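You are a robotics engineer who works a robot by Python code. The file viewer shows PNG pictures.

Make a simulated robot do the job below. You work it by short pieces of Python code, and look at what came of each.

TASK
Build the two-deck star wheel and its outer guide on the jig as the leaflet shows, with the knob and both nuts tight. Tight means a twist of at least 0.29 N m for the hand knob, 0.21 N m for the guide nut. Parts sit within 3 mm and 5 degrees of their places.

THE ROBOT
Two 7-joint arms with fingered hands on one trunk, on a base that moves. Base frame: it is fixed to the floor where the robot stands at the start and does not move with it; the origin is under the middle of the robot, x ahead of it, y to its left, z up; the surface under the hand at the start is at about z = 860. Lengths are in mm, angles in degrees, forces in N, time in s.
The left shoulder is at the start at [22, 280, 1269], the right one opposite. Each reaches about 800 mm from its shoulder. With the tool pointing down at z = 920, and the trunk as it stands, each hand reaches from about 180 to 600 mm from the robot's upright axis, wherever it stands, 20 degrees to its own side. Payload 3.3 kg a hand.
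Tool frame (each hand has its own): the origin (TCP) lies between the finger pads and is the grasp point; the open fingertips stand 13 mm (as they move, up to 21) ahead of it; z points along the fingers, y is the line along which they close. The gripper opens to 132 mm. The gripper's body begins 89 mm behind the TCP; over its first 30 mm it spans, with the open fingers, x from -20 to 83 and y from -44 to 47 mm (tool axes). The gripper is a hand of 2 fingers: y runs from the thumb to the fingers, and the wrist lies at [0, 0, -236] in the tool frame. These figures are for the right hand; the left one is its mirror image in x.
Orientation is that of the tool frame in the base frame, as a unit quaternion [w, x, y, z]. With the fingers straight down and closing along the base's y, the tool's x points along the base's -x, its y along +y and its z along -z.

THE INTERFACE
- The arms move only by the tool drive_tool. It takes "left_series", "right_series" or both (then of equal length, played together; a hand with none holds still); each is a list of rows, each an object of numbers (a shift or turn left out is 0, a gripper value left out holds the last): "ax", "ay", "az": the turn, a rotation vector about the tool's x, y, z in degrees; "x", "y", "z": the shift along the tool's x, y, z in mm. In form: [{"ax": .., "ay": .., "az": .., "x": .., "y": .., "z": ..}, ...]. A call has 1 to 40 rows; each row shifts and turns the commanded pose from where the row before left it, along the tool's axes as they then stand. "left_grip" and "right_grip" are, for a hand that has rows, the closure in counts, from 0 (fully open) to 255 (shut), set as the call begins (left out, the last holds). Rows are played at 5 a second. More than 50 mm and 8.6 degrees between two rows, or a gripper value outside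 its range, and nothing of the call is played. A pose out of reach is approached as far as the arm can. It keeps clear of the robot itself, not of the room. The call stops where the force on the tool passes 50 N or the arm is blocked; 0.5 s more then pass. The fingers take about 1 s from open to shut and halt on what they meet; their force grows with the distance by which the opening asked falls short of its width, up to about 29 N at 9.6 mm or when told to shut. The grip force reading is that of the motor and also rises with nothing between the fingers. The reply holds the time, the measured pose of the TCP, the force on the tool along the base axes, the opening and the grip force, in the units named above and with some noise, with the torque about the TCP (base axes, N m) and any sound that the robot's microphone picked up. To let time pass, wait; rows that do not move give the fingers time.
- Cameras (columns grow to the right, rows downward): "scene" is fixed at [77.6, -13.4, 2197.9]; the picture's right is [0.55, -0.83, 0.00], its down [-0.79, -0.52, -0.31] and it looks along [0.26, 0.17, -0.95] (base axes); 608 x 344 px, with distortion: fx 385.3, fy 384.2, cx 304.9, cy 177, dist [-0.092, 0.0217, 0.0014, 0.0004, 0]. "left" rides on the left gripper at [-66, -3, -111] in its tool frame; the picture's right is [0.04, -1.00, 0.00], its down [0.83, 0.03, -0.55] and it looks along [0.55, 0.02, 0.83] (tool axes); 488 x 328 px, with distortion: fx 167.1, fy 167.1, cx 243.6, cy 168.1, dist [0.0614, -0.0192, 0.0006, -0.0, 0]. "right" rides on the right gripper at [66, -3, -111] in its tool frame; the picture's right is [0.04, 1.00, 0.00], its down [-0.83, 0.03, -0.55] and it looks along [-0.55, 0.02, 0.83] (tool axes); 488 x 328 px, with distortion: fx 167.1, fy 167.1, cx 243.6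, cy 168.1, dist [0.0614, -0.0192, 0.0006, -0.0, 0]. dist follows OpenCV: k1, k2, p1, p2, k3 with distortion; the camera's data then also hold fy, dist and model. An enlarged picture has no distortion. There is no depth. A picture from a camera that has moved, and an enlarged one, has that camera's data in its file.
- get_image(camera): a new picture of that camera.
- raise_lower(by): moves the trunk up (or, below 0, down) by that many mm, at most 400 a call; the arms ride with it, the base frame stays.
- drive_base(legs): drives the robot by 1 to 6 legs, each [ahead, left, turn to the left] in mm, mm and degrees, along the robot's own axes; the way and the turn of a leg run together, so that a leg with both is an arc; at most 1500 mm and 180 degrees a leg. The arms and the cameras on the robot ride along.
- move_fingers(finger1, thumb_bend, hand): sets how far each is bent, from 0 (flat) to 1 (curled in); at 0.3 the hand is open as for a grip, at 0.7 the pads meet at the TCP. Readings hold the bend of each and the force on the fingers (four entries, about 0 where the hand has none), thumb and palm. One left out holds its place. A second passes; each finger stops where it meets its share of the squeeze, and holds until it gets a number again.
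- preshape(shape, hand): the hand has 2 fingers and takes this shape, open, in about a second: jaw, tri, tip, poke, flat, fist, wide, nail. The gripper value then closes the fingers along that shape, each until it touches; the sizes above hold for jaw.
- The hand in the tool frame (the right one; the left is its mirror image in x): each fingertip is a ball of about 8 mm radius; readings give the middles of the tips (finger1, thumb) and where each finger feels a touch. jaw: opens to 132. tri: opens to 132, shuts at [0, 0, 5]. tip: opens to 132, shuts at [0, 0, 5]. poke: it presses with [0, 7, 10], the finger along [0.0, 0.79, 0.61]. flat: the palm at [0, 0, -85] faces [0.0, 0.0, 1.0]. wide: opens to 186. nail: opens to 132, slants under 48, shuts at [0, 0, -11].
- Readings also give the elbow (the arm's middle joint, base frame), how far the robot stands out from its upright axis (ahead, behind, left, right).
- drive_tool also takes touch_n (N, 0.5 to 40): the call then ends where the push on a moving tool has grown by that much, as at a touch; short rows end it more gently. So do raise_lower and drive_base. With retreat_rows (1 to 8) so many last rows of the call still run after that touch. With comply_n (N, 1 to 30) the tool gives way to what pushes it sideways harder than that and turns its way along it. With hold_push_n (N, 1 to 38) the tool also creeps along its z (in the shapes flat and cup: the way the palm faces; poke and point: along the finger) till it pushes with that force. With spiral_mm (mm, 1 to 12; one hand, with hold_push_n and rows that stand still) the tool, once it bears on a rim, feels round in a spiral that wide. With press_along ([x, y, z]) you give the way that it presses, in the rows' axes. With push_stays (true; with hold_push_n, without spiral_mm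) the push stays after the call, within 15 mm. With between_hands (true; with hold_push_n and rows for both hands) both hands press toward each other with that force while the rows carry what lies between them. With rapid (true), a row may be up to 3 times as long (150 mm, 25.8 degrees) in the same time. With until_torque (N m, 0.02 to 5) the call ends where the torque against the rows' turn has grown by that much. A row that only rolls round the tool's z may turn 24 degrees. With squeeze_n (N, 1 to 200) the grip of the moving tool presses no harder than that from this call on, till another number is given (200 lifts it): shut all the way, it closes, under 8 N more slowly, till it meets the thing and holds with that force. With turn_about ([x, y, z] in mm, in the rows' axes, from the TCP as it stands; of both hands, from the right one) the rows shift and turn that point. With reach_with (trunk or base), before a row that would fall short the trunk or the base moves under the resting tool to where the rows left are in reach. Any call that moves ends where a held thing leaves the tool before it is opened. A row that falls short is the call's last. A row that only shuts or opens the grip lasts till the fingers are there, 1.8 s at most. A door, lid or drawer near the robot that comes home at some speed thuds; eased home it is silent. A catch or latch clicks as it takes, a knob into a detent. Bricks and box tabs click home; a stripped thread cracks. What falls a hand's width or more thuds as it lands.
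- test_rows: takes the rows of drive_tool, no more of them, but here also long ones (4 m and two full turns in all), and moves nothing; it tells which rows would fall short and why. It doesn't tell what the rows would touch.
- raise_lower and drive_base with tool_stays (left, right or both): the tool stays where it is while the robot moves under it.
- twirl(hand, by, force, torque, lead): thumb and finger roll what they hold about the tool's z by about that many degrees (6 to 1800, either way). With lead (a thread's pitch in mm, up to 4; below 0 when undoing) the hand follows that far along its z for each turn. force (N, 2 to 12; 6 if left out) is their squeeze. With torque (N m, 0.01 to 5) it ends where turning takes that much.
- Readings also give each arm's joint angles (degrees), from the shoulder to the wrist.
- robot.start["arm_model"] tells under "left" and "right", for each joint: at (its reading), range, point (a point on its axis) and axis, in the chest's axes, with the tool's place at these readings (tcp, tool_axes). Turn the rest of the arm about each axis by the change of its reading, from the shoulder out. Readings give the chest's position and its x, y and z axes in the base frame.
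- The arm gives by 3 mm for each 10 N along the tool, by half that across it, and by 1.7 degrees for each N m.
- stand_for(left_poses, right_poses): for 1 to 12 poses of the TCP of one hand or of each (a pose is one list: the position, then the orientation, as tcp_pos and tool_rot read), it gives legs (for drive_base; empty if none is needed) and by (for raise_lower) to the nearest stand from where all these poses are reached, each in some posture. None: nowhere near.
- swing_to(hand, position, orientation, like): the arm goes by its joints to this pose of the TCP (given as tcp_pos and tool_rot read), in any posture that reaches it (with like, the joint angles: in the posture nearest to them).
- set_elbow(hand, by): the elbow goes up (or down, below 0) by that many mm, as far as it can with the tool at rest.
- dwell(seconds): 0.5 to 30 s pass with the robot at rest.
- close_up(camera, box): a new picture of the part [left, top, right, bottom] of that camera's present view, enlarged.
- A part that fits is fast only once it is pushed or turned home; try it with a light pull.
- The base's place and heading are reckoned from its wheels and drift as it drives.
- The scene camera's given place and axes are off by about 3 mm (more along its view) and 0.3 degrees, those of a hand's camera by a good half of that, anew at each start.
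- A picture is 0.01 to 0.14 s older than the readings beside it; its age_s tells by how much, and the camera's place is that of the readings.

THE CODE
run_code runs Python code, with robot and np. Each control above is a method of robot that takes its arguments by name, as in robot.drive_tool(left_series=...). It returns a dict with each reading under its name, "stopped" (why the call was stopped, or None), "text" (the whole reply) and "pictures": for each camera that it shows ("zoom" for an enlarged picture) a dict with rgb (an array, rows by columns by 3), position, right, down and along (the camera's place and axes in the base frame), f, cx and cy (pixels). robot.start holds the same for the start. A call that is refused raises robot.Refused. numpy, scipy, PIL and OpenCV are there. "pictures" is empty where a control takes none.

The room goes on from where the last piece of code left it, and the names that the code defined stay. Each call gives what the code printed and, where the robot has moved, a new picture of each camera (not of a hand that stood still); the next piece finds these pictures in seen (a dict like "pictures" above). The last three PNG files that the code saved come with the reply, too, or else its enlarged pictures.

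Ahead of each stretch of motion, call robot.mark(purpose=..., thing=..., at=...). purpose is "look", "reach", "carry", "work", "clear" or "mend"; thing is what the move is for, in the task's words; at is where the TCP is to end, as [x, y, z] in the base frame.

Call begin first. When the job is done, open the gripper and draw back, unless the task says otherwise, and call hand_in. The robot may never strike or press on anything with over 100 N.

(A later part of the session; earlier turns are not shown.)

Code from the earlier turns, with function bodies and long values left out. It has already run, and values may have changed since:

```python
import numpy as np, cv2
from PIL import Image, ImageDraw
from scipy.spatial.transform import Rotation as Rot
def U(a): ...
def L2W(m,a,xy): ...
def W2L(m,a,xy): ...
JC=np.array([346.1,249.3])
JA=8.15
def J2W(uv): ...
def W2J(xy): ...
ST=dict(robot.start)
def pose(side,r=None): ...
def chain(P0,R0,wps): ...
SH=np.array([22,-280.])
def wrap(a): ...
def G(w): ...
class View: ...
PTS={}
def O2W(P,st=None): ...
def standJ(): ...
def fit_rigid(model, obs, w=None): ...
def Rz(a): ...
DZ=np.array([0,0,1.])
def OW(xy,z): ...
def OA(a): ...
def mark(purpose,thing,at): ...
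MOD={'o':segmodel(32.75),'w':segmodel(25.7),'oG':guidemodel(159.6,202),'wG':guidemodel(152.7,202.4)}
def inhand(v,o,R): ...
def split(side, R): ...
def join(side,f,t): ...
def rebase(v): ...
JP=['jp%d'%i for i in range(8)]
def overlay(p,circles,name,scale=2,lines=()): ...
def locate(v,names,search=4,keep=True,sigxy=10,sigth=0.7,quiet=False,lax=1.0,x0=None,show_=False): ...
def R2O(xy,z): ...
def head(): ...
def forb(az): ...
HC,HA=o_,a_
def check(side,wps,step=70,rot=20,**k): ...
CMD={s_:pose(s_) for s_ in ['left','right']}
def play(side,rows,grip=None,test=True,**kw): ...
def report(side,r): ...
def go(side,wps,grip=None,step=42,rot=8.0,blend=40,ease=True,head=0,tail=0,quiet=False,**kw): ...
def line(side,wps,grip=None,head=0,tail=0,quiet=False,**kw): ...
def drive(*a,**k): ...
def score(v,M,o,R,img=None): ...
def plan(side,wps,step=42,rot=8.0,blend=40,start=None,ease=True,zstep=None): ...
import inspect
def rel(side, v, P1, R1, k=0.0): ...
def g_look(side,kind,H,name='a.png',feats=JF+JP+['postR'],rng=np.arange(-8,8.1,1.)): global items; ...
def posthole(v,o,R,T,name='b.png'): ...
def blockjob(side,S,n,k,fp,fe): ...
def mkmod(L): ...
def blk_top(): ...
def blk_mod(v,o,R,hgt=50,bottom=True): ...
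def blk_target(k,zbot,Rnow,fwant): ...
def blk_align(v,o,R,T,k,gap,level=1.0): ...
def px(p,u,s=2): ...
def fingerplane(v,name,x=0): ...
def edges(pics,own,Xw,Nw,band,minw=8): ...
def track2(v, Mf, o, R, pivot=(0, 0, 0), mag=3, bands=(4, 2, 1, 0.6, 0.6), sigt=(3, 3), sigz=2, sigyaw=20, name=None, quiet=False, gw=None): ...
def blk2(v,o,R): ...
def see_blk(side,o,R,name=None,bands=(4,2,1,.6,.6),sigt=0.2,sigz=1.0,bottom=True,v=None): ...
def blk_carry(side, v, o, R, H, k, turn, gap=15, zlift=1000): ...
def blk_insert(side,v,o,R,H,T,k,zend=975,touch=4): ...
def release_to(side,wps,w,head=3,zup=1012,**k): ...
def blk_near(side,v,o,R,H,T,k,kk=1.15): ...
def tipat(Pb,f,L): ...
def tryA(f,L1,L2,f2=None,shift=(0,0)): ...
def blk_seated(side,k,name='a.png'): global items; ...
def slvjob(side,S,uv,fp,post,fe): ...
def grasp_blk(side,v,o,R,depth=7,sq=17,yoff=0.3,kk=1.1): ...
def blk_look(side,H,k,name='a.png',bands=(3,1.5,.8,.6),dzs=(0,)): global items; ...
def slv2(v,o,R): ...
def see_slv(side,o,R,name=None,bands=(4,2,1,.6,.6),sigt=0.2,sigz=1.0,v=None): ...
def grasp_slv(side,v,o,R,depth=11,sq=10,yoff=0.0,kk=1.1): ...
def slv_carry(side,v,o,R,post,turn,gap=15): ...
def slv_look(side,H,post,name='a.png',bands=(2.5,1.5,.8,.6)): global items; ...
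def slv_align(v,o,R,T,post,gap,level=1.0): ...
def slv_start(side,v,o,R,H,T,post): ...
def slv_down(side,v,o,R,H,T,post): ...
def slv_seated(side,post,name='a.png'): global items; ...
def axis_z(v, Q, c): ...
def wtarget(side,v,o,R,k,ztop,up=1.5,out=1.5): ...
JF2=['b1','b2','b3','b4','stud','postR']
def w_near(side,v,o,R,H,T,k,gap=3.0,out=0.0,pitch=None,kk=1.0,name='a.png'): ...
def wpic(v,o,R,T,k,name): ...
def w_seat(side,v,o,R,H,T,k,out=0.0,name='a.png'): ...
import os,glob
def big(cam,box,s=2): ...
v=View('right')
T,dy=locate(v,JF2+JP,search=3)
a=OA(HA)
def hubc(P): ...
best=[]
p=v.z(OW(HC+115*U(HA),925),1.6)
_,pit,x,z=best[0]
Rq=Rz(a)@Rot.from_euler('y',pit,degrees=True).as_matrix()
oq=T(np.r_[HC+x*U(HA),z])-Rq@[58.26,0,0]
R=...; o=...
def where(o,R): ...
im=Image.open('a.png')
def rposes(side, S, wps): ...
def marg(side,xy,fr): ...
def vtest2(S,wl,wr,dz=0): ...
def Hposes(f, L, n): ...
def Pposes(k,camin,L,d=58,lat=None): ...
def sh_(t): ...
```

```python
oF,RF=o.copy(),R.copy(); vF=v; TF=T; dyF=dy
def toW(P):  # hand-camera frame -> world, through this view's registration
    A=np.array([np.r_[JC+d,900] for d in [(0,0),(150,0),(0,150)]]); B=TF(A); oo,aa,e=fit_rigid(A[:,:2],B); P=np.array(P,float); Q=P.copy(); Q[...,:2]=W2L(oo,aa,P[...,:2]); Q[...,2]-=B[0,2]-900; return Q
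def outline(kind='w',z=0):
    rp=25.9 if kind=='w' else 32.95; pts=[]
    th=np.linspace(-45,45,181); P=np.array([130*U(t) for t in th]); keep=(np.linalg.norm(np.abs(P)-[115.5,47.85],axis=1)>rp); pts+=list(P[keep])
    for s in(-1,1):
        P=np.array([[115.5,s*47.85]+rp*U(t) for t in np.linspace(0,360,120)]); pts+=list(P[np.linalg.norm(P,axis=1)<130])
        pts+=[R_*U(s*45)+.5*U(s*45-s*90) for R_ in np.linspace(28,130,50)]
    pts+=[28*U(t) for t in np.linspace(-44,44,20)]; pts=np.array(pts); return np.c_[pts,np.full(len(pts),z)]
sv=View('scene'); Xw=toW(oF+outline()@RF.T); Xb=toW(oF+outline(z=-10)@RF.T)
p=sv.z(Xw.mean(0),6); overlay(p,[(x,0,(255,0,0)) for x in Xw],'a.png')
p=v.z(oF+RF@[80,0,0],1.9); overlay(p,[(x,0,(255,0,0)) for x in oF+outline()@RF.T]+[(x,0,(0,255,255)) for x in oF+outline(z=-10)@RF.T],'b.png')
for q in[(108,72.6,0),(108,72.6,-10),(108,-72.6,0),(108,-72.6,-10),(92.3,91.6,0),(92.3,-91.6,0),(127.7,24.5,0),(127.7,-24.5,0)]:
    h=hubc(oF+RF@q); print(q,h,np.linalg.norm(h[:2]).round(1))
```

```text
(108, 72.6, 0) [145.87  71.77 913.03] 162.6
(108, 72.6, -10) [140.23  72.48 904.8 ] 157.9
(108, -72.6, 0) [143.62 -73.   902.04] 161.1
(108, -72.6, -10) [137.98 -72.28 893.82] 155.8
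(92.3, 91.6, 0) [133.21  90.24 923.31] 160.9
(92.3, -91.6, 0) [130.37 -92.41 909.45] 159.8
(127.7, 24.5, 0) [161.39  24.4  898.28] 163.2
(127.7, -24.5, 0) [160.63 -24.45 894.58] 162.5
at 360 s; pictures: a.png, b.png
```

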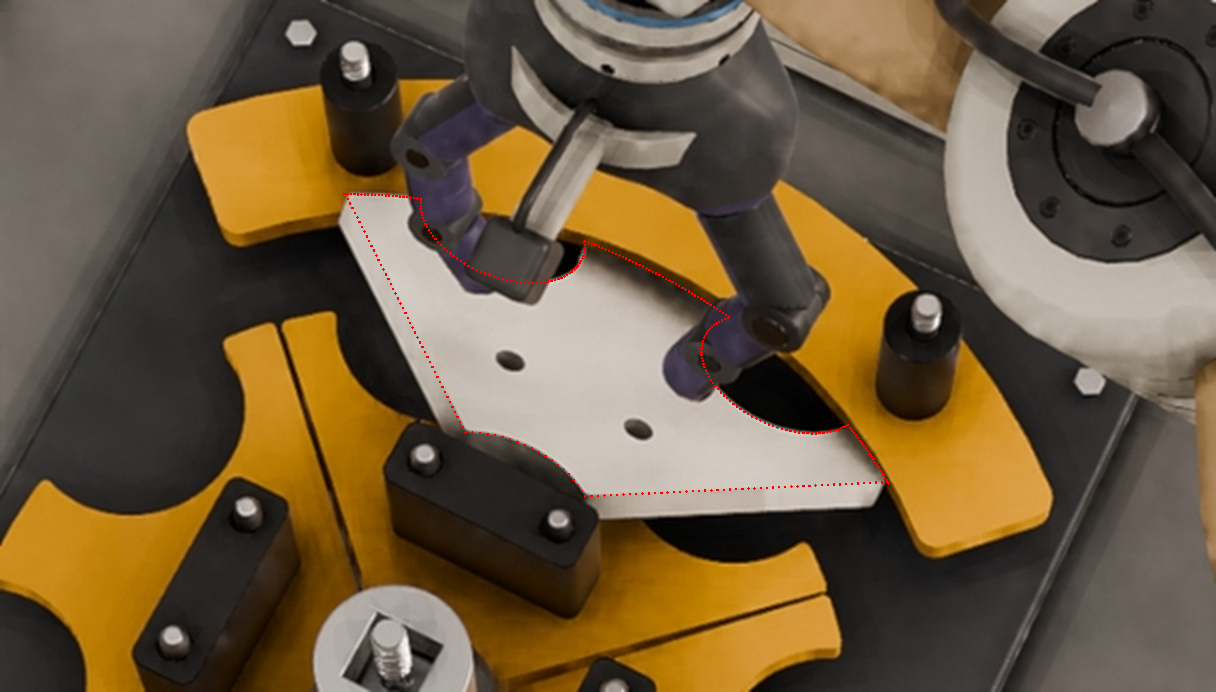

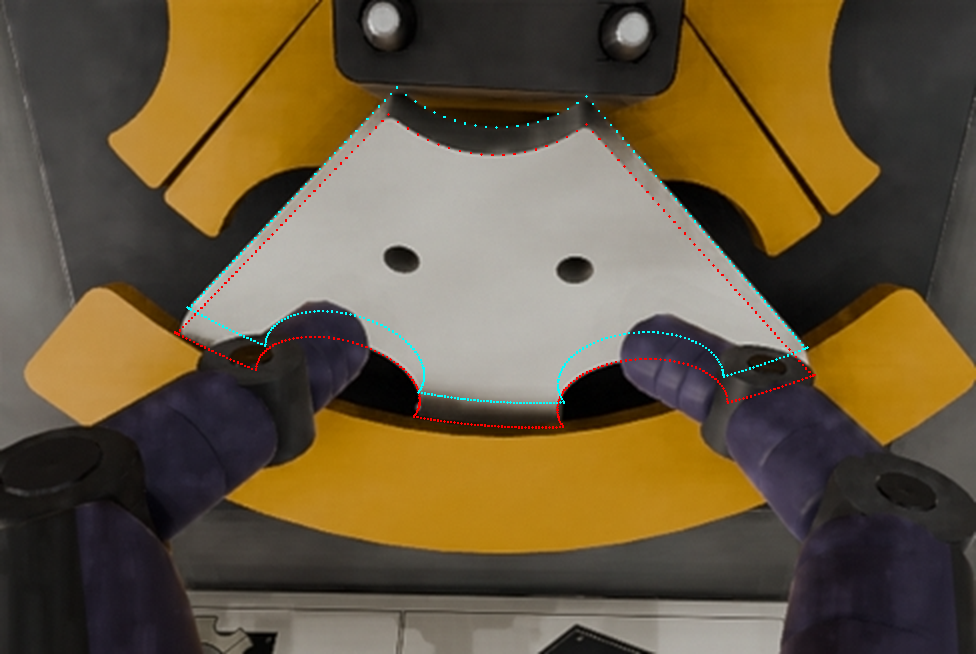

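```python
from scipy.spatial import cKDTree
def sd_seg2(xy,kind):
    rp=25.9 if kind=='w' else 32.95; x,y=xy[...,0],np.abs(xy[...,1]); r_=np.hypot(x,y)
    return np.max([r_-130,28-r_,(y-x)/np.sqrt(2)+.5,rp-np.hypot(x-115.5,y-47.85)],0)
def ext(d2,z,z0,z1):
    dz=np.maximum(z0-z,z-z1); return np.where((d2>0)&(dz>0),np.hypot(d2,dz),np.maximum(d2,dz))
def tohub(P): q=TF(np.r_[HC,0]); P=np.asarray(P)-q; return P@Rz(HA+dyF)
def fromhub(P): return TF(np.r_[HC,0])+np.asarray(P)@Rz(HA+dyF).T
posts=[tohub(TF(PTS[n]))[:2] for n in('colR','colL')]; gc=tohub(TF(np.r_[J2W((-0.8,-0.6)),0]))[:2]; print(posts,gc)
def obst(P):
    x,y,z=P[...,0],P[...,1],P[...,2]; D={}; rg=np.hypot(x-gc[0],y-gc[1]); ang=np.abs(np.degrees(np.arctan2(y,x))-(JA-HA))
    D['guide']=ext(np.maximum(np.maximum(159.7-rg,rg-202),np.radians(ang-46.2)*rg),z,901.2,911.2)
    dk=[];bk=[]
    for k in range(4):
        q=P@Rz(90*k); dk.append(ext(sd_seg2(q[...,:2],'o'),z,901.2,911.2)); e=np.stack([np.abs(q[...,0]-58.26)-6,np.abs(q[...,1])-27],-1)
        bk.append(ext(np.linalg.norm(np.maximum(e,0),axis=-1)+np.minimum(e.max(-1),0)-4,z,911,961.2)); bk.append(ext(np.hypot(q[...,0]-58.26,np.abs(q[...,1])-21.2)-4,z,911,970))
    D['deck']=np.min(dk,0); D['block']=np.min(bk,0); D['hub']=np.minimum(ext(np.hypot(x,y)-22,z,890,971.4),ext(np.hypot(x,y)-5,z,890,997.3))
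    D['post']=np.min([np.minimum(ext(np.hypot(x-c[0],y-c[1])-11.3,z,870,961.5),ext(np.hypot(x-c[0],y-c[1])-4,z,870,979)) for c in posts],0); D['plate']=z-872
    return D
def hand_sph(hw):
    # hw: y of the tips' middles; spheres (x,y,z,r) and whether they belong to the tip
    s=(hw-11)/20; out=[]
    for sg,dj,mj in[(1,(hw+15.5-3.6*s,-13.1-2.2*min(s,2)),(40.2+10.3*s,-42.4-3.3*s)),(-1,(hw+9.3-3.2*s,-14.8-2*min(s,1.7)),(40.3+12.5*s,-41.5-4*s))]:
        ch=[(hw,5),dj,mj,(30,-90)]
        for (a_,b_),r_ in zip(zip(ch,ch[1:]),(8.5,9.5,11)):
            for t in np.linspace(0,1,7): out.append((0,sg*(a_[0]+(b_[0]-a_[0])*t),a_[1]+(b_[1]-a_[1])*t,r_))
        for x in(-4,4): out+=[(x,sg*dj[0],dj[1],8.8),(x*1.1,sg*mj[0],mj[1],9.8)]
    for x in(-8,20,45,69):
        for y in((-33,0,33) if x<30 else (0,)): out.append((x,y,-103,14))
    return np.array(out)
oH=tohub(oF); RH=Rz(HA+dyF).T@RF
def cand(s,thumb_in,rho,beta=0,dzc=0):
    d=np.r_[U(-s*45+180+0*beta),0] if False else np.array([-1,-s,0])/np.sqrt(2)
    A=np.array([115.5,s*47.85,-5+dzc])+25.9*d; w=(A[0]+s*A[1])/np.sqrt(2)-.5; mid=A+d*w/2
    yv=RH@(d if thumb_in else -d); zv=-RH[:,2]; zv=Rot.from_rotvec(np.radians(rho)*(RH@d)*s).apply(zv); Rt=np.stack([np.cross(yv,zv),yv,zv],1)
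    return oH+RH@mid-5*zv,Rt,w
def clear(Pt,Rt,hw,seg=None):
    S_=hand_sph(hw); C=Pt+S_[:,:3]@Rt.T; D={k:(d-S_[:,3]).min() for k,d in obst(C).items()}
    if seg is not None: q=(C-seg[0])@seg[1]; D['self']=(ext(sd_seg2(q[:,:2],'w'),q[:,2],-10,0)-S_[:,3]).min()
    return D
for s in(1,-1):
  for th in(True,False):
    for rho in(-40,-30,-20,-10,0,10,20,30,40):
        Pt,Rt,w=cand(s,th,rho); D=[clear(Pt-t*Rt[:,2],Rt,w/2+8+5,(oH,RH)) for t in(0,10,20,35)]; m={k:round(min(d[k] for d in D),1) for k in D[0]}
        if min(m.values())>1: print(s,th,rho,'up axis',(-Rt[:,2]).round(2),'cam',Rt[:,0].round(2),m)
```

```text
[array([160.07, -86.17]), array([154.61,  95.58])] [ 0.21 -0.14]
1 True 10 up axis [0.46 0.05 0.89] cam [ 0.66 -0.69 -0.3 ] {'guide': np.float64(1.2), 'deck': np.float64(7.8), 'block': np.float64(7.6), 'hub': np.float64(55.2), 'post': np.float64(24.8), 'plate': np.float64(26.8), 'self': np.float64(4.5)}
1 True 20 up axis [0.33 0.17 0.93] cam [ 0.73 -0.67 -0.14] {'guide': np.float64(2.2), 'deck': np.float64(7.8), 'block': np.float64(7.6), 'hub': np.float64(54.5), 'post': np.float64(16.0), 'plate': np.float64(26.8), 'self': np.float64(4.5)}
1 True 30 up axis [0.2  0.28 0.94] cam [ 0.78 -0.63  0.02] {'guide': np.float64(2.9), 'deck': np.float64(7.8), 'block': np.float64(6.1), 'hub': np.float64(50.6), 'post': np.float64(6.9), 'plate': np.float64(26.8), 'self': np.float64(4.1)}
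at 360 s; pictures: none, as the robot has not moved
```

```python
fm=lambda m:' '.join('%s %.1f'%(k,x) for k,x in m.items() if x<12)
for s in(1,-1):
  for th in(True,False):
    for rho in(0,10,20,30,40):
        Pt,Rt,w=cand(s,th,rho,dzc=0); D=[clear(Pt+t*np.array([-.1,0,1]),Rt,w/2+8+4,(oH,RH)) for t in(0,5,10,15,20,30,45)]; m={k:min(d[k] for d in D) for k in D[0]}
        if min(m.values())>0: print(s,th,rho,'up',(-Rt[:,2]).round(2),'cam',Rt[:,0].round(2),fm(m),'| at grip',fm(D[0]))
SEGP=np.vstack([outline(z=z_) for z_ in(0,-5,-10)]+[np.array([[x,y,-10] for x in np.arange(30,128,3.) for y in np.arange(-30,31,5.) if sd_seg2(np.array([x,y]),'w')<0])])
def moved(P,Rm,al,t,c=np.array([130,0,911.])):
    D=Rot.from_euler('y',al,degrees=True).as_matrix(); return c+D@(P-c)+t,D@Rm
print('now',fm({k:d.min() for k,d in obst(oH+SEGP@RH.T).items()}))
for al,t in[(3,(-1.5,0,1.5)),(6,(-3,0,3)),(10,(-5,0,5)),(14,(-6,0,8)),(14,(-6,0,14)),(14,(-6,0,22)),(12,(-5,0,32)),(10,(-4,0,45))]:
    o2,R2=moved(oH,RH,al,t); Pt,Rt,w=cand(1,True,25); P2,Rt2=moved(Pt,Rt,al,t)
    print(al,t,'segment:',fm({k:d.min() for k,d in obst(o2+SEGP@R2.T).items()}),' hand:',fm(clear(P2,Rt2,w/2+5.5)))
```

```text
now guide -1.0 deck -3.3 block -2.0 post 8.9
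3 (-1.5, 0, 1.5) segment: guide 0.7 deck -2.6 block -1.5 post 9.8  hand: guide 9.8 deck 0.6 block 6.0
6 (-3, 0, 3) segment: guide 2.5 deck -2.8 block -0.8 post 10.7  hand: guide 11.2 deck 1.0 block 6.3
10 (-5, 0, 5) segment: guide 4.5 deck -2.7 block 1.4  hand: deck 2.9 block 6.9
14 (-6, 0, 8) segment: guide 6.0 deck -2.1 block 7.4  hand: deck 4.4 block 8.7
14 (-6, 0, 14) segment: guide 6.6 deck -0.1 block 10.4  hand: deck 7.8 block 10.7
14 (-6, 0, 22) segment: guide 6.8 deck 5.1  hand: 
12 (-5, 0, 32) segment: guide 11.0 post 11.8  hand: 
10 (-4, 0, 45) segment: post 11.2  hand:
at 360 s; pictures: none, as the robot has not moved
```

```python
oH2=oH+np.array([0.3,0,1.5]); oH0=oH.copy(); oH=oH2
def appr(Pt,Rt): 
    a_=Pt-11*Rt[:,2]; return [Pt,Pt-5*Rt[:,2],a_]+[a_+t*np.array([-.05,0,1]) for t in(5,10,16,24,40)]
for s in(1,-1):
  for th in(True,False):
    for rho in(10,20,30,40):
        Pt,Rt,w=cand(s,th,rho); D=[clear(P_,Rt,w/2+8+5,(oH,RH)) for P_ in appr(Pt,Rt)]; m={k:min(d[k] for d in D) for k in D[0]}
        if min(m.values())>-1:
            Po=fromhub(Pt); Ro=Rz(HA+dyF)@Rt; f,t=split('right',Ro); f0=split('right',CMD['right'][1])[0]; f=f0+(f-f0+30)%360-30
            print(s,th,rho,'up',(-Rt[:,2]).round(2),fm(m),'| turn %.0f'%(f-f0),check('right',[(CMD['right'][0]+45*DZ,f0),(Po+80*DZ,f,t),(Po,f,t)])[1][:90])
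```

```text
1 True 10 up [0.46 0.05 0.89] guide 1.7 deck 8.1 block 7.8 self 4.5 | turn 138 right hand would fall short: row 9 (row 9: joint 3 at its end (1 is at the shoulder); shor
1 True 20 up [0.33 0.17 0.93] guide 2.5 deck 8.1 block 7.8 self 4.4 | turn 139 right hand would fall short: row 8, 9 (row 8: joint 3 at its end (1 is at the shoulder); s
1 True 30 up [0.2  0.28 0.94] guide 3.2 deck 8.1 block 6.2 post 7.4 self 4.0 | turn 141 right hand would fall short: row 7, 8, 9 (row 7: joint 3 at its end (1 is at the shoulder)
1 True 40 up [0.06 0.39 0.92] guide 3.9 deck 8.1 block 3.8 post 0.8 self 2.5 | turn 143 right hand would fall short: row 6, 7, 8, 9 (row 6: joint 3 at its end (1 is at the should
1 False 10 up [0.46 0.05 0.89] guide -0.1 deck 8.1 block 7.8 self 4.5 | turn 318 right hand would fall short: row 16, 17 (row 16: joint 3, 7 at its end (1 is at the should
1 False 20 up [0.33 0.17 0.93] guide 0.8 deck 8.1 block 7.8 self 4.4 | turn 319 right hand would fall short: row 16, 17 (row 16: joint 3, 7 at its end (1 is at the should
1 False 30 up [0.2  0.28 0.94] guide 1.7 deck 8.1 block 5.1 post 11.3 self 4.0 | turn 321 right hand would fall short: row 16, 17, 18 (row 16: joint 3, 7 at its end (1 is at the sh
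1 False 40 up [0.06 0.39 0.92] guide 2.3 deck 8.1 block 1.8 post 5.7 self 2.7 | turn 323 right hand would fall short: row 15, 16, 17, 18 (row 15: joint 3 at its end (1 is at the s
at 360 s; pictures: scene
```

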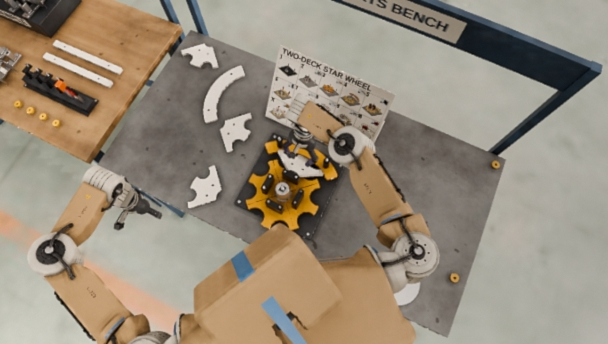

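```python
def hub2j(P,Rm):
    Pj=np.r_[W2J(L2W(HC,HA,P[:2])),P[2]]; f,t=split('right',Rz(HA-JA)@Rm); return (Pj[:2],Pj[2],f,t[1],t[0])
Pt,Rt,w=cand(1,True,28); Hgrip=(Rt.T@(oH-Pt),Rt.T@RH)
def tool_of(o_,R_): Rt_=R_@Hgrip[1].T; return o_-Rt_@Hgrip[0],Rt_
def lay(tooth,a,z):
    R_=Rz(a); return tool_of(np.r_[np.array(tooth)-115.3*U(a),z],R_)
seq=[(Pt+70*DZ,Rt),(Pt,Rt),moved(Pt,Rt,12,(-4,0,8)),moved(Pt,Rt,12,(-4,0,100)),lay((165,-170),-40,1015),lay((130,-380),-90,930),lay((130,-380),-90,873)]
wr=[hub2j(*q) for q in seq]; print([(np.round(x[0]),round(x[1]),round(x[2]),round(x[3]),round(x[4])) for x in wr])
def still(S,n): return [(L2W(np.array(S[:2],float),S[2],np.array([400,320.])),1040,130+S[2],0)]*n
for S in [(-345,-170,52),(-345,-150,52),(-345,-170,58),(-345,-130,48),(-345,-130,55),(-345,-190,62)]: print(S,vtest2(S,still(S,len(wr)),wr))
def mir(ws): return [((w_[0][0],-w_[0][1]),w_[1],-w_[2],w_[3]) for w_ in ws]
for S in [(-400,-40,10),(-400,-20,5),(-400,0,0),(-385,-30,8)]:
    print(S,'slot3',[vtest2(S,mir(Hposes(f,L,6)),Pposes(3,False,13))[0][:60] for f,L in[(-90,-25),(-90,-35)]],'slot1',vtest2(S,Pposes(1,False,13),Hposes(-90,-20,6))[0][:60],
      'pick',vtest2(S,still(S,2),[((130,-380),930,-90,0),((130,-380),870,-90,0)])[0][:60],'disc',vtest2(S,still(S,5),[((-103,-480),930,-100,0),((-103,-480),875,-100,0),((-60,-300),1020,-95,0),((0,0),1030,-90,0),((0,0),985,-90,0)])[0][:60])
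```

```text
[(array([107.,  -6.]), 1003, -41, -1, -20), (array([107.,  -6.]), 933, -41, -1, -20), (array([108.,  -6.]), 945, -40, -10, -28), (array([108.,  -6.]), 1037, -40, -10, -28), (array([ 120., -142.]), 1014, -87, 28, 0), (array([ 118., -333.]), 929, -137, 28, 0), (array([ 118., -333.]), 872, -137, 28, 0)]
(-345, -170, 52) ('right hand would fall short: row 8, 9 (row 8: joint 3 at its end (1 is at the shoulder); short by 7.0 mm and 8.0 degrees', {'left': (8, 8), 'right': (37, -12)})
(-345, -150, 52) ('right hand would fall short: row 8 (row 8: joint 3 at its end (1 is at the shoulder); short by 3.0 mm and 3.0 degrees; a', {'left': (8, 8), 'right': (38, -8)})
(-345, -170, 58) ('ok', {'left': (8, 8), 'right': (36, -8)})
(-345, -130, 48) ('right hand would fall short: row 8, 9 (row 8: joint 3 at its end (1 is at the shoulder); short by 5.0 mm and 5.0 degrees', {'left': (8, 8), 'right': (40, -7)})
(-345, -130, 55) ('ok', {'left': (8, 8), 'right': (39, -2)})
(-345, -190, 62) ('ok', {'left': (8, 8), 'right': (34, -9)})
(-400, -40, 10) slot3 ['ok', 'ok'] slot1 ok pick ok disc ok
(-400, -20, 5) slot3 ['ok', 'ok'] slot1 ok pick right hand would fall short: row 7 (row 7: joint 3 at its en disc ok
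(-400, 0, 0) slot3 ['ok', 'ok'] slot1 ok pick right hand would fall short: row 6, 7 (row 6: joint 3 at its disc right hand would fall short: row 9, 10 (row 9: the arm would
(-385, -30, 8) slot3 ['ok', 'ok'] slot1 ok pick ok disc ok
at 360 s; pictures: scene
```

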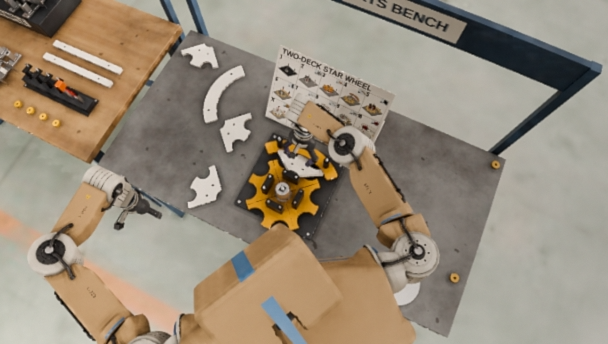

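```python
oW=toW(fromhub(oH)); RW=Rz(HA)@RH; print(oW)
mark('mend','white segment',OW(L2W(HC,HA,Pt[:2]),Pt[2]))
Pc,Rc=CMD['right']; f0,t0=split('right',Rc)
r=go('right',[(Pc+25*DZ,f0,t0),(np.r_[Pc[:2],1030]+np.r_[-15*U(OA(JA)),0],f0+25,(0,0))],grip=G(80))
r=drive((-345,-160,57.5))
items=[]; v=View('right'); print(v.P, W2J(O2W(v.P)), split('right',v.R)[0]-OA(JA))
T,dy=locate(v,JF2+JP,search=8,keep=False,sigxy=20,sigth=2); T,dy=locate(v,JF2+JP,search=2.5,keep=False,sigxy=20,sigth=2,x0=v.x)
```

```text
[401.26 251.1  969.91]
t361.7 right [ 433.   261.  1030.6] phi -148.31 tilt [0.19 0.17] F [0.3, -0.6, 1.3] T [0.02, -0.01, 0.0] w 79.8 g 0.1 
    J [95.2, 11.0, -115.3, 71.7, -68.1, 11.8, 85.0] tips [[0.7, 47.6, 5.5], [0.2, -48.2, 5.0]] stop: None {}
    err [-2.01 -0.47  0.6 ] fingers [0.  0.1]  []
legs [[39.81 32.82 11.55]]
stand [-342.9  -158.92   57.75] None t 363.5 [502.0, 299.0, 498.0, 384.0] []
[ 360.04  388.93 1030.47] [ 46.88 133.04] -145.31113262773837
located b1:0.04 b4:0.05 jp0:0.05 jp1:0.03 jp2:0.01 shift [-1.04  2.02  0.6  -0.01  0.01  0.18]
located b1:0.03 b4:0.05 jp0:0.03 jp1:0.02 jp2:0.01 shift [-1.03  2.01  0.57 -0.01  0.02  0.18]
at 363 s; pictures: scene, right, left, 3760_zoom.png, 3761_zoom.png, 3762_zoom.png
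```

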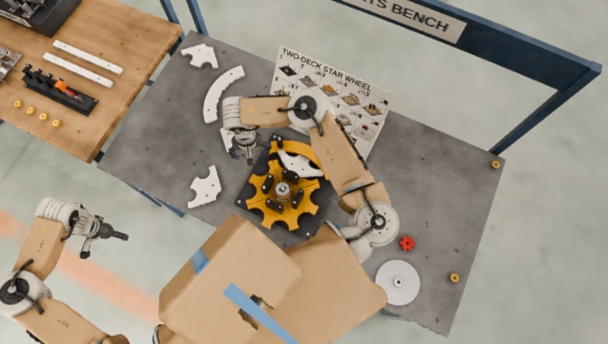

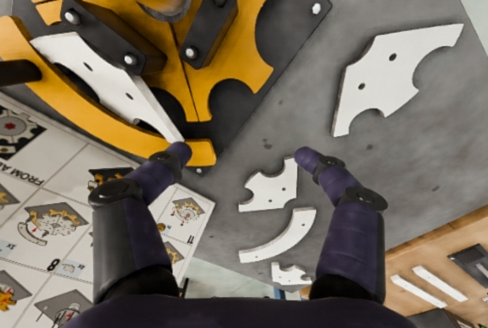

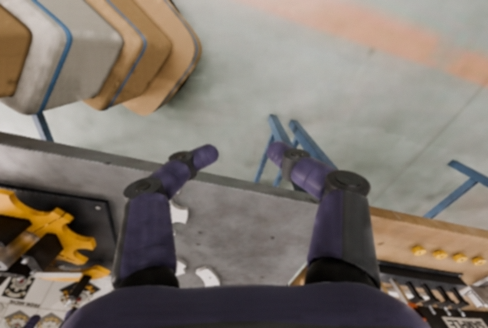

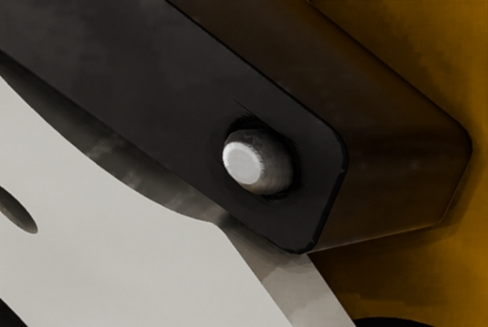

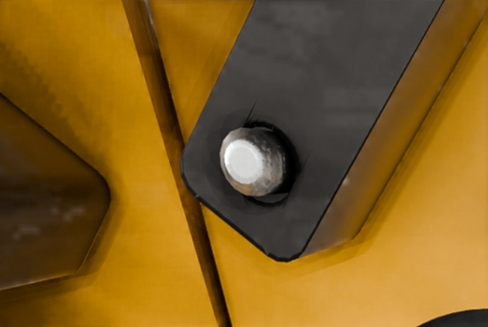

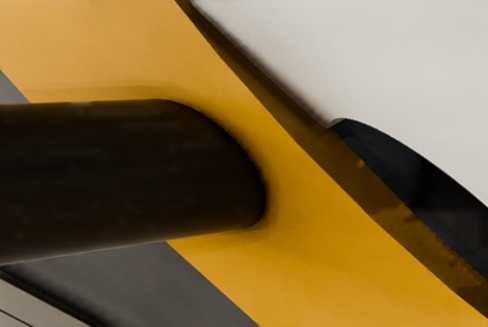

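```python
print(ST['t'], standJ())
v=View('right'); items=[]; T,dy=locate(v,JF2+JP,search=3,keep=False,sigxy=20,sigth=2); assert len(v.got)>=4
rebase(v); T,dy=locate(v,JF2+JP,search=2,keep=False)
o0=T(toW(fromhub(oH0))); R0=Rz(HA+dy)@RH
o,R=track2(v,lambda *a_:MOD['w'],o0,R0,pivot=(58,0,0),sigt=(2,2),sigz=3,sigyaw=2,bands=(2.5,1.5,1,.6,.6),gw=[1,1,3,1])
print('shift against first fit',o+R@[74,0,0]-(o0+R0@[74,0,0]),np.degrees(Rot.from_matrix(R@R0.T).as_rotvec()))
p=v.z(o+R@[75,0,0],2.0); overlay(p,[(x,0,(255,0,0)) for x in o+outline()@R.T],'a.png')
sv=View('scene'); p=sv.z(np.r_[HC+60*U(HA),920],5); Image.fromarray(p['rgb']).resize((1216,692),Image.LANCZOS).save('b.png')
```

```text
363.5 [-342.9  -158.92   57.75]
located b1:0.03 b4:0.04 jp0:0.04 jp1:0.03 jp2:0.01 shift [-1.04  2.02  0.6  -0.01  0.01  0.18]
located b1:0.05 b4:0.07 jp0:0.04 jp1:0.04 jp2:0.02 shift [ 0.02  0.03  0.55 -0.02  0.02  0.  ]
track2 ['33/72:+0.10', '50/68:-0.03', '42/48:+0.02', '6/16:-0.47'] pivot [431.95 263.76 942.56] yaw 9.50 tilt [33.18 -0.38]
shift against first fit [-3.82  1.22  6.11] [ 0.39  0.73 -0.18]
at 363 s; pictures: a.png, b.png
```

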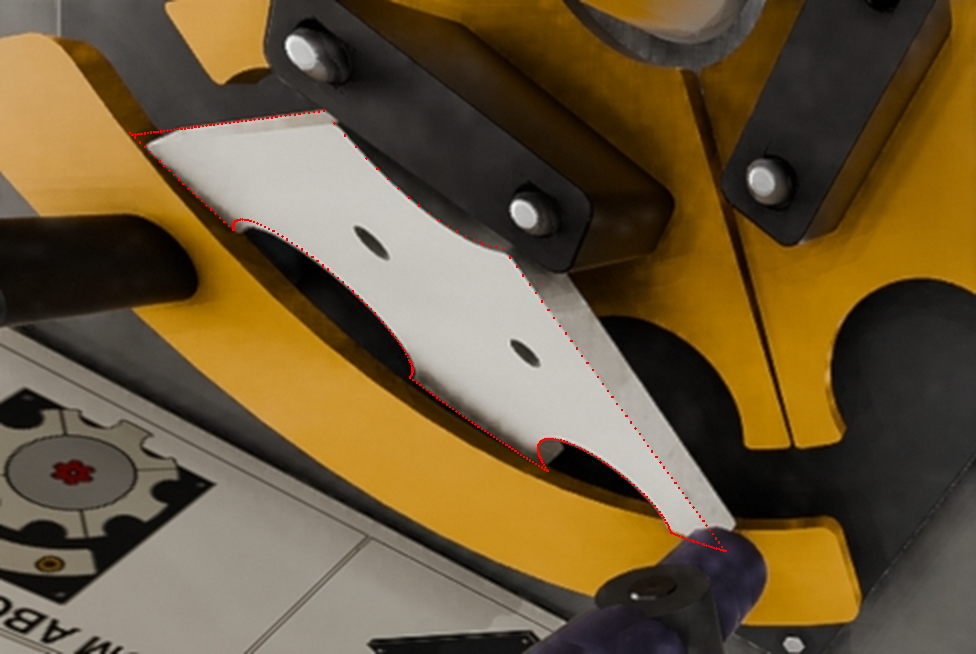

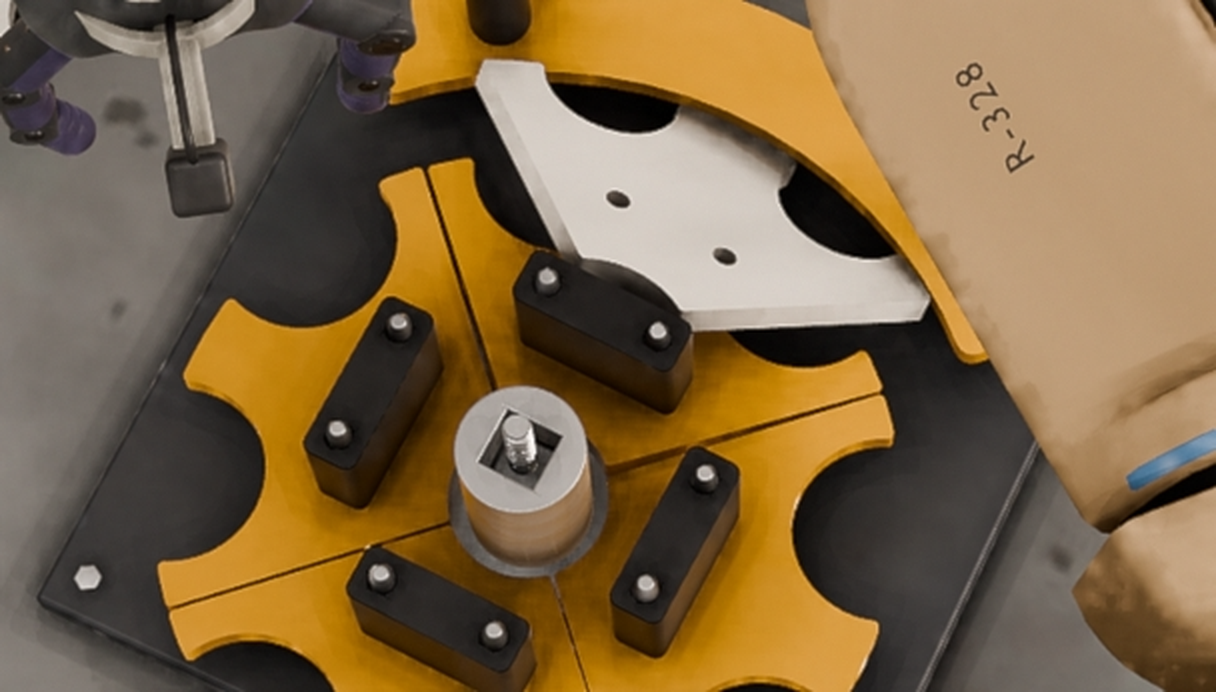

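```python
p=v.z(o0+R0@[70,0,0],3.0); th=np.linspace(0,2*np.pi,30)
cir=[(o0+R0@[58.26+4.47*np.cos(t),s*21.2+4.47*np.sin(t),0],0,(0,255,0)) for t in th for s in(-1,1)]
overlay(p,[(x,0,(255,0,0)) for x in o0+outline()@R0.T]+cir,'a.png')
for s in(-1,1):
    A=o0+R0@[58.26,s*21.2,0]; B=o+R@[58.26,s*21.2,0]; C1=T(toW(vF.p['position'])); C2=v.p['position']; d1=(A-C1)/np.linalg.norm(A-C1); d2=(B-C2)/np.linalg.norm(B-C2)
    t=np.linalg.lstsq(np.stack([d1,-d2],1),C2-C1,rcond=None)[0]; X1=C1+t[0]*d1; X2=C2+t[1]*d2; print(s,(X1+X2)/2-A,'miss',np.linalg.norm(X1-X2))
```

```text
-1 [-0.81 -0.34  1.93] miss 1.4867917093404914
1 [-0.28 -0.3   0.98] miss 0.4058765141413366
at 363 s; pictures: a.png
```

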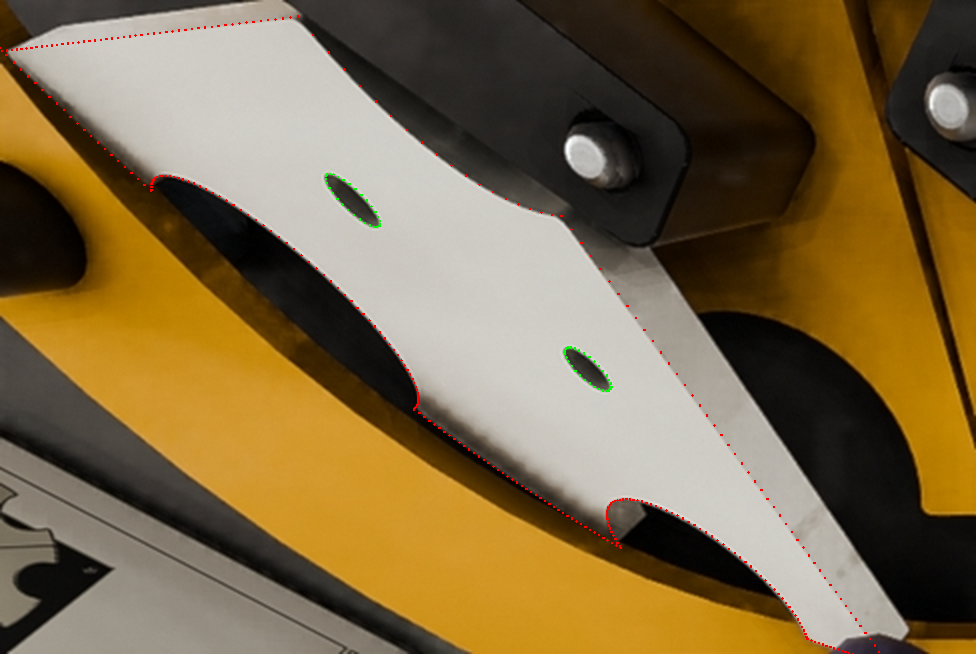

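```python
TF,dyF=T,dy; oH=oH0+[0,0,.7]; Pt,Rt,w=cand(1,True,28); Hgrip=(Rt.T@(oH-Pt),Rt.T@RH)
def odo(P,Rm):
    f,t=split('right',Rz(HA+dyF)@Rm); f0=split('right',CMD['right'][1])[0]; return fromhub(P),f0+wrap(f-f0),t
def pathclear(side,wps,hw,seg=None,**k):
    ps,st=plan(side,wps,step=10,rot=4,ease=False,start=CMD[side],**k); D=[clear(tohub(P_),Rz(HA+dyF).T@R_,hw,seg) for P_,R_ in ps]; return {q:min(d[q] for d in D) for q in D[0]}
Ph,fh,th=odo(Pt-11*Rt[:,2]+[-2,0,32],Rt); Pg,_,_=odo(Pt,Rt); f0=split('right',CMD['right'][1])[0]; print(fh-f0,th)
wps=[(Ph+[0,0,52],fh-8,th*.6),(Ph+[0,0,25],fh,th),(Ph,fh,th)]
print(fm(pathclear('right',wps,58,(oH,RH))))
ck=check('right',wps+[(Pg,fh,th),odo(*moved(Pt,Rt,12,(-4,0,8))),odo(*moved(Pt,Rt,12,(-4,0,90)))]); print(ck); assert ck[0]
r=go('right',wps,grip=G(99),squeeze_n=20)
v=View('right'); items=[]; T,dy=locate(v,JF2+JP,search=4,keep=False)
o0=T(toW(fromhub(oH))); R0=Rz(HA+dy)@RH
o,R=track2(v,lambda *a_:MOD['w'],o0,R0,pivot=(58,0,0),sigt=(1,1),sigz=1.5,sigyaw=1,bands=(2,1.2,.8,.6),gw=[1,1,3,1],name='a.png')
print('shift',o+R@[74,0,0]-(o0+R0@[74,0,0]),np.degrees(Rot.from_matrix(R@R0.T).as_rotvec())); fingerplane(v,'b.png',x=10)
```

```text
104.26717919590146 [-20.19  -0.76]

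(True, 'every row is in reach', 8)
t367.8 right [441.1 268.3 973.3] phi -32.41 tilt [-11.12 -16.5 ] F [0.8, 0.5, -0.1] T [0.01, -0.01, -0.01] w 98.6 g 0.0 
    J [89.9, 22.2, -129.0, 65.6, -65.3, 31.8, -37.4] tips [[-0.4, 56.7, 6.9], [-1.1, -57.5, 5.4]] stop: None {}
    err [ 1.15  2.65 -2.14] fingers [0. 0.]  []
located b1:0.17 b2:0.17 b4:0.11 stud:0.20 jp0:0.07 jp1:0.06 jp2:0.06 jp3:0.10 jp4:0.17 shift [ 0.83  0.18  0.47 -0.03 -0.06 -0.03]
track2 ['72/72:+0.02', '48/68:+0.02', '44/48:-0.02', '16/16:+0.10'] pivot [436.55 262.76 936.34] yaw 9.33 tilt [32.62 -0.03]
shift [ 0.51  0.31 -0.51] [ 0.05  0.04 -0.  ]
at 368 s; pictures: scene, right, a.png, b.png
```

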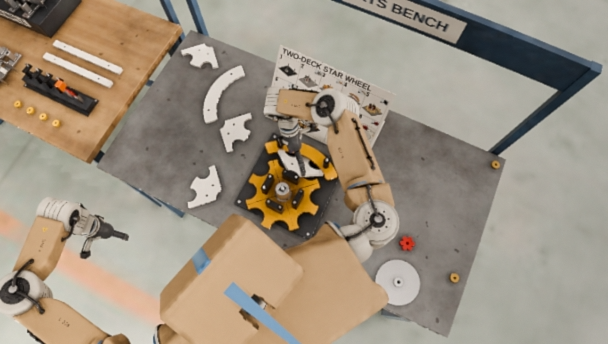

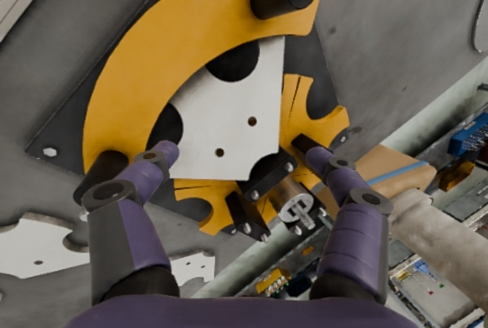

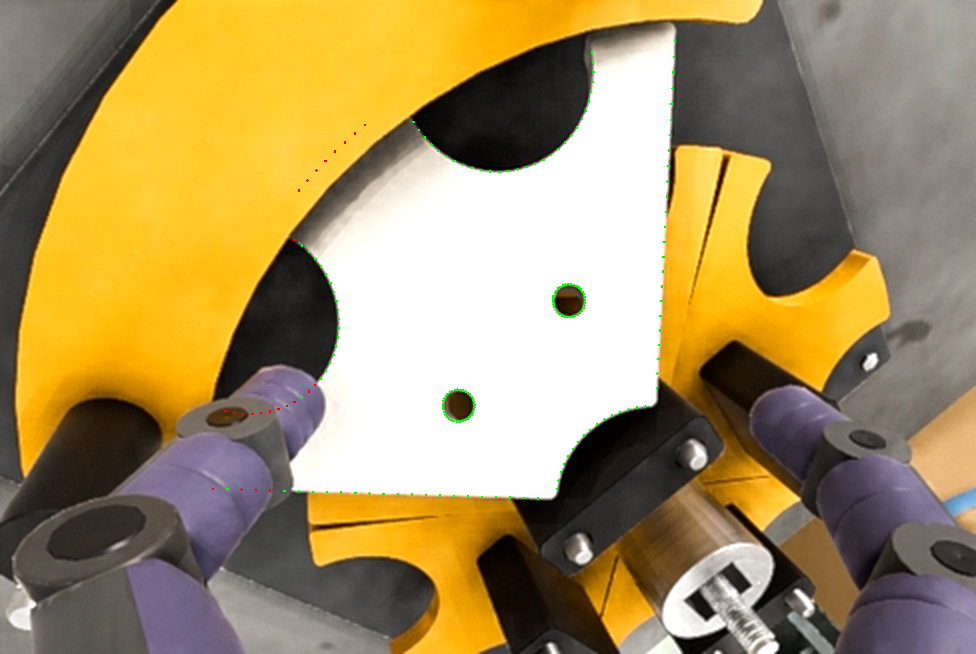

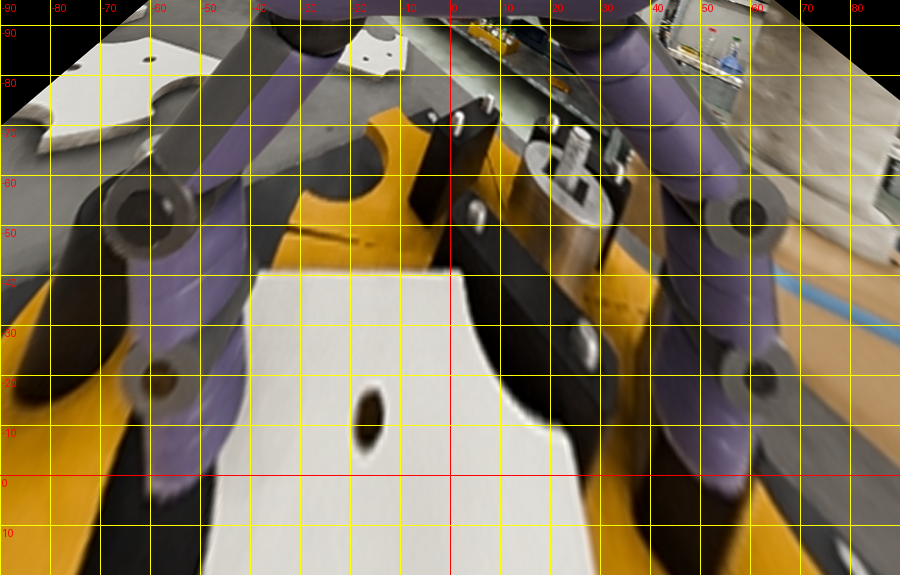

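```python
def seg45(v,o,R,name='a.png',sig=1):
    return track2(v,lambda *a_:MOD['w'],o,R,pivot=(70,0,0),sigt=(sig,sig),sigz=1.5*sig,sigyaw=sig,bands=(3,2,1.2,.8,.6),gw=[1,1,3,1],name=name)
def grip_pose(o,R): Rt_=R@Hgrip[1].T; return o-Rt_@Hgrip[0]-0.8*Rt_[:,2],Rt_
Pg,Rg=grip_pose(o,R); Pn,Rn=rel('right',v,Pg-13*Rg[:,2],Rg,1.1)
r=line('right',[(Pn+12*DZ,Rn,2),(Pn,Rn,2)],touch_n=2.5)
v=View('right'); o,R=seg45(v,o,R); Pg,Rg=grip_pose(o,R); print('to go, tool axes',v.R.T@(Pg-v.P),np.degrees(Rot.from_matrix(v.R.T@Rg).as_rotvec()))
```

```text
t369.3 right [444.8 269.4 944.1] phi -32.34 tilt [-11.13 -16.17] F [0.2, -1.2, 0.6] T [-0.01, -0.02, -0.03] w 98.6 g 0.0 
    J [84.0, 20.4, -127.2, 57.5, -65.6, 30.7, -42.2] tips [[-0.4, 56.7, 6.9], [-1.1, -57.5, 5.4]] stop: None {}
    err [ 0.94  2.15 -1.24] fingers [0.1 0. ]  []
track2 ['72/72:+0.02', '57/68:+0.02', '48/48:-0.02', '16/16:+0.10'] pivot [446.07 264.3  929.18] yaw 9.41 tilt [32.64  0.  ]
to go, tool axes [ 0.54  2.2  13.08] [-0.15  0.03  0.01]
at 369 s; pictures: scene, right, a.png
```

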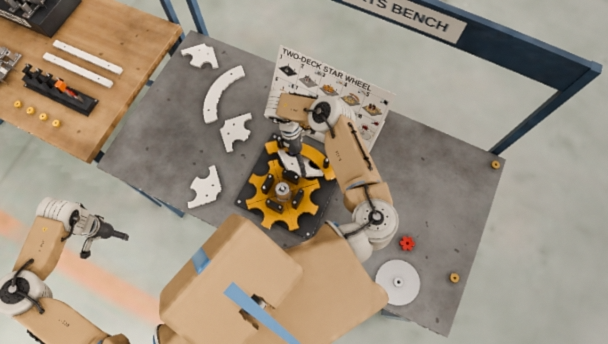

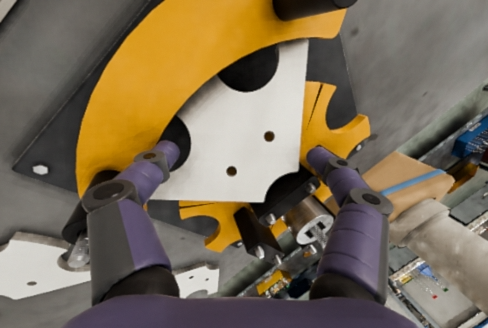

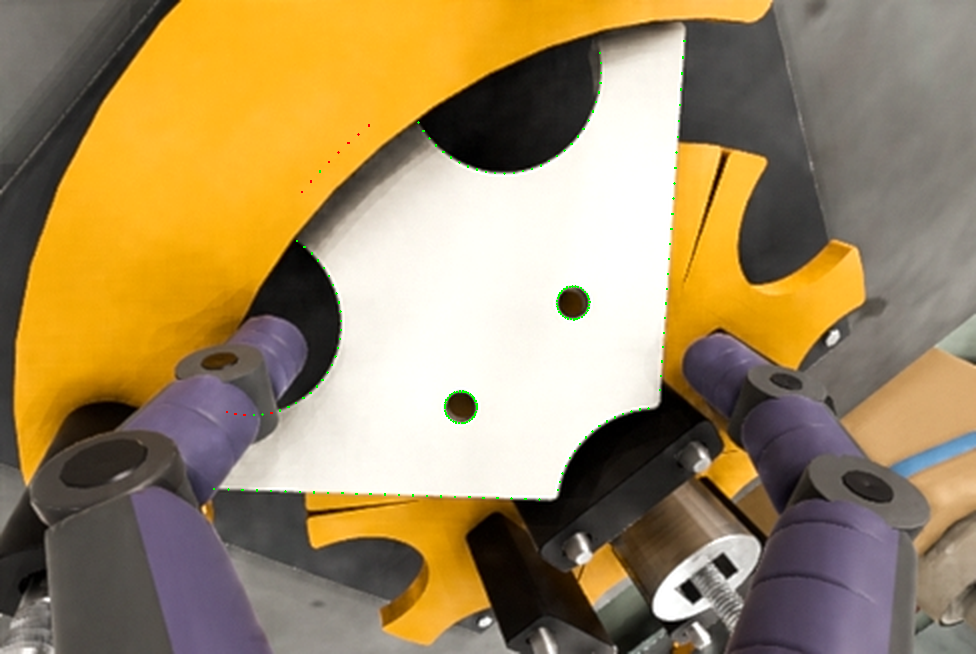

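```python
Pn,Rn=rel('right',v,Pg,Rg,0.1)
r=line('right',[(Pn-9*Rg[:,2],Rn,1),(Pn,Rn,2)],touch_n=2.5)
v=View('right'); o,R=seg45(v,o,R); Pg,Rg=grip_pose(o,R); d=v.R.T@(Pg-v.P); print('to go, tool axes',d)
if r['stopped'] is None and np.abs(d).max()<2.5:
    r=play('right',[dict(x=float(d[0]*.7),y=float(d[1]*.7),z=float(d[2]*.7))]+[dict(x=0.)]*6,grip=255,squeeze_n=20); report('right',r); print(r.get('right_touch'))
    v=View('right'); o,R=seg45(v,o,R,'b.png',sig=2); H=inhand(v,o,R); print('contacts on the segment',[(R.T@(v.P+v.R@np.array(q)-o)).round(1) for q in ST['right_fingertips']])
```

```text
t370.3 right [442.  262.2 933.4] phi -32.45 tilt [-11.11 -16.05] F [0.2, 0.2, -0.1] T [0.04, 0.03, -0.02] w 98.6 g 0.0 
    J [82.5, 21.2, -126.6, 58.6, -64.4, 28.8, -41.4] tips [[-0.4, 56.7, 6.9], [-1.1, -57.5, 5.4]] stop: None {}
    err [ 1.02 -0.79  0.38] fingers [0.1 0.1]  []
track2 ['72/72:-0.02', '56/68:+0.02', '46/48:-0.02', '16/16:+0.06'] pivot [445.2  264.14 929.52] yaw 9.28 tilt [32.66 -0.03]
to go, tool axes [-1.29 -0.19  0.07]
t372.9 right [440.4 262.8 933.5] phi -32.45 tilt [-11.11 -16.05] F [-0.6, -0.2, -0.4] T [-0.02, 0.0, -0.02] w 80.1 g 19.7 
    J [82.6, 21.1, -126.5, 58.6, -64.5, 28.8, -41.3] tips [[0.0, 47.2, 4.5], [0.0, -51.8, 5.2]] stop: None {}
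    err [-0.04 -0.36  0.38] fingers [18.2 18.1] [-0.06, -0.77, 0.16] []
[[0.0, 43.4, 5.4], [0.2, -46.1, 3.7]]
track2 ['72/72:-0.02', '43/68:+0.02', '43/48:-0.02', '16/16:+0.06'] pivot [445.34 265.08 929.45] yaw 10.20 tilt [32.84 -0.3 ]
contacts on the segment [array([ 30.9, -35.7,  -3.9]), array([102. ,  33.3,  -4.1])]
at 373 s; pictures: scene, right, a.png, b.png
```

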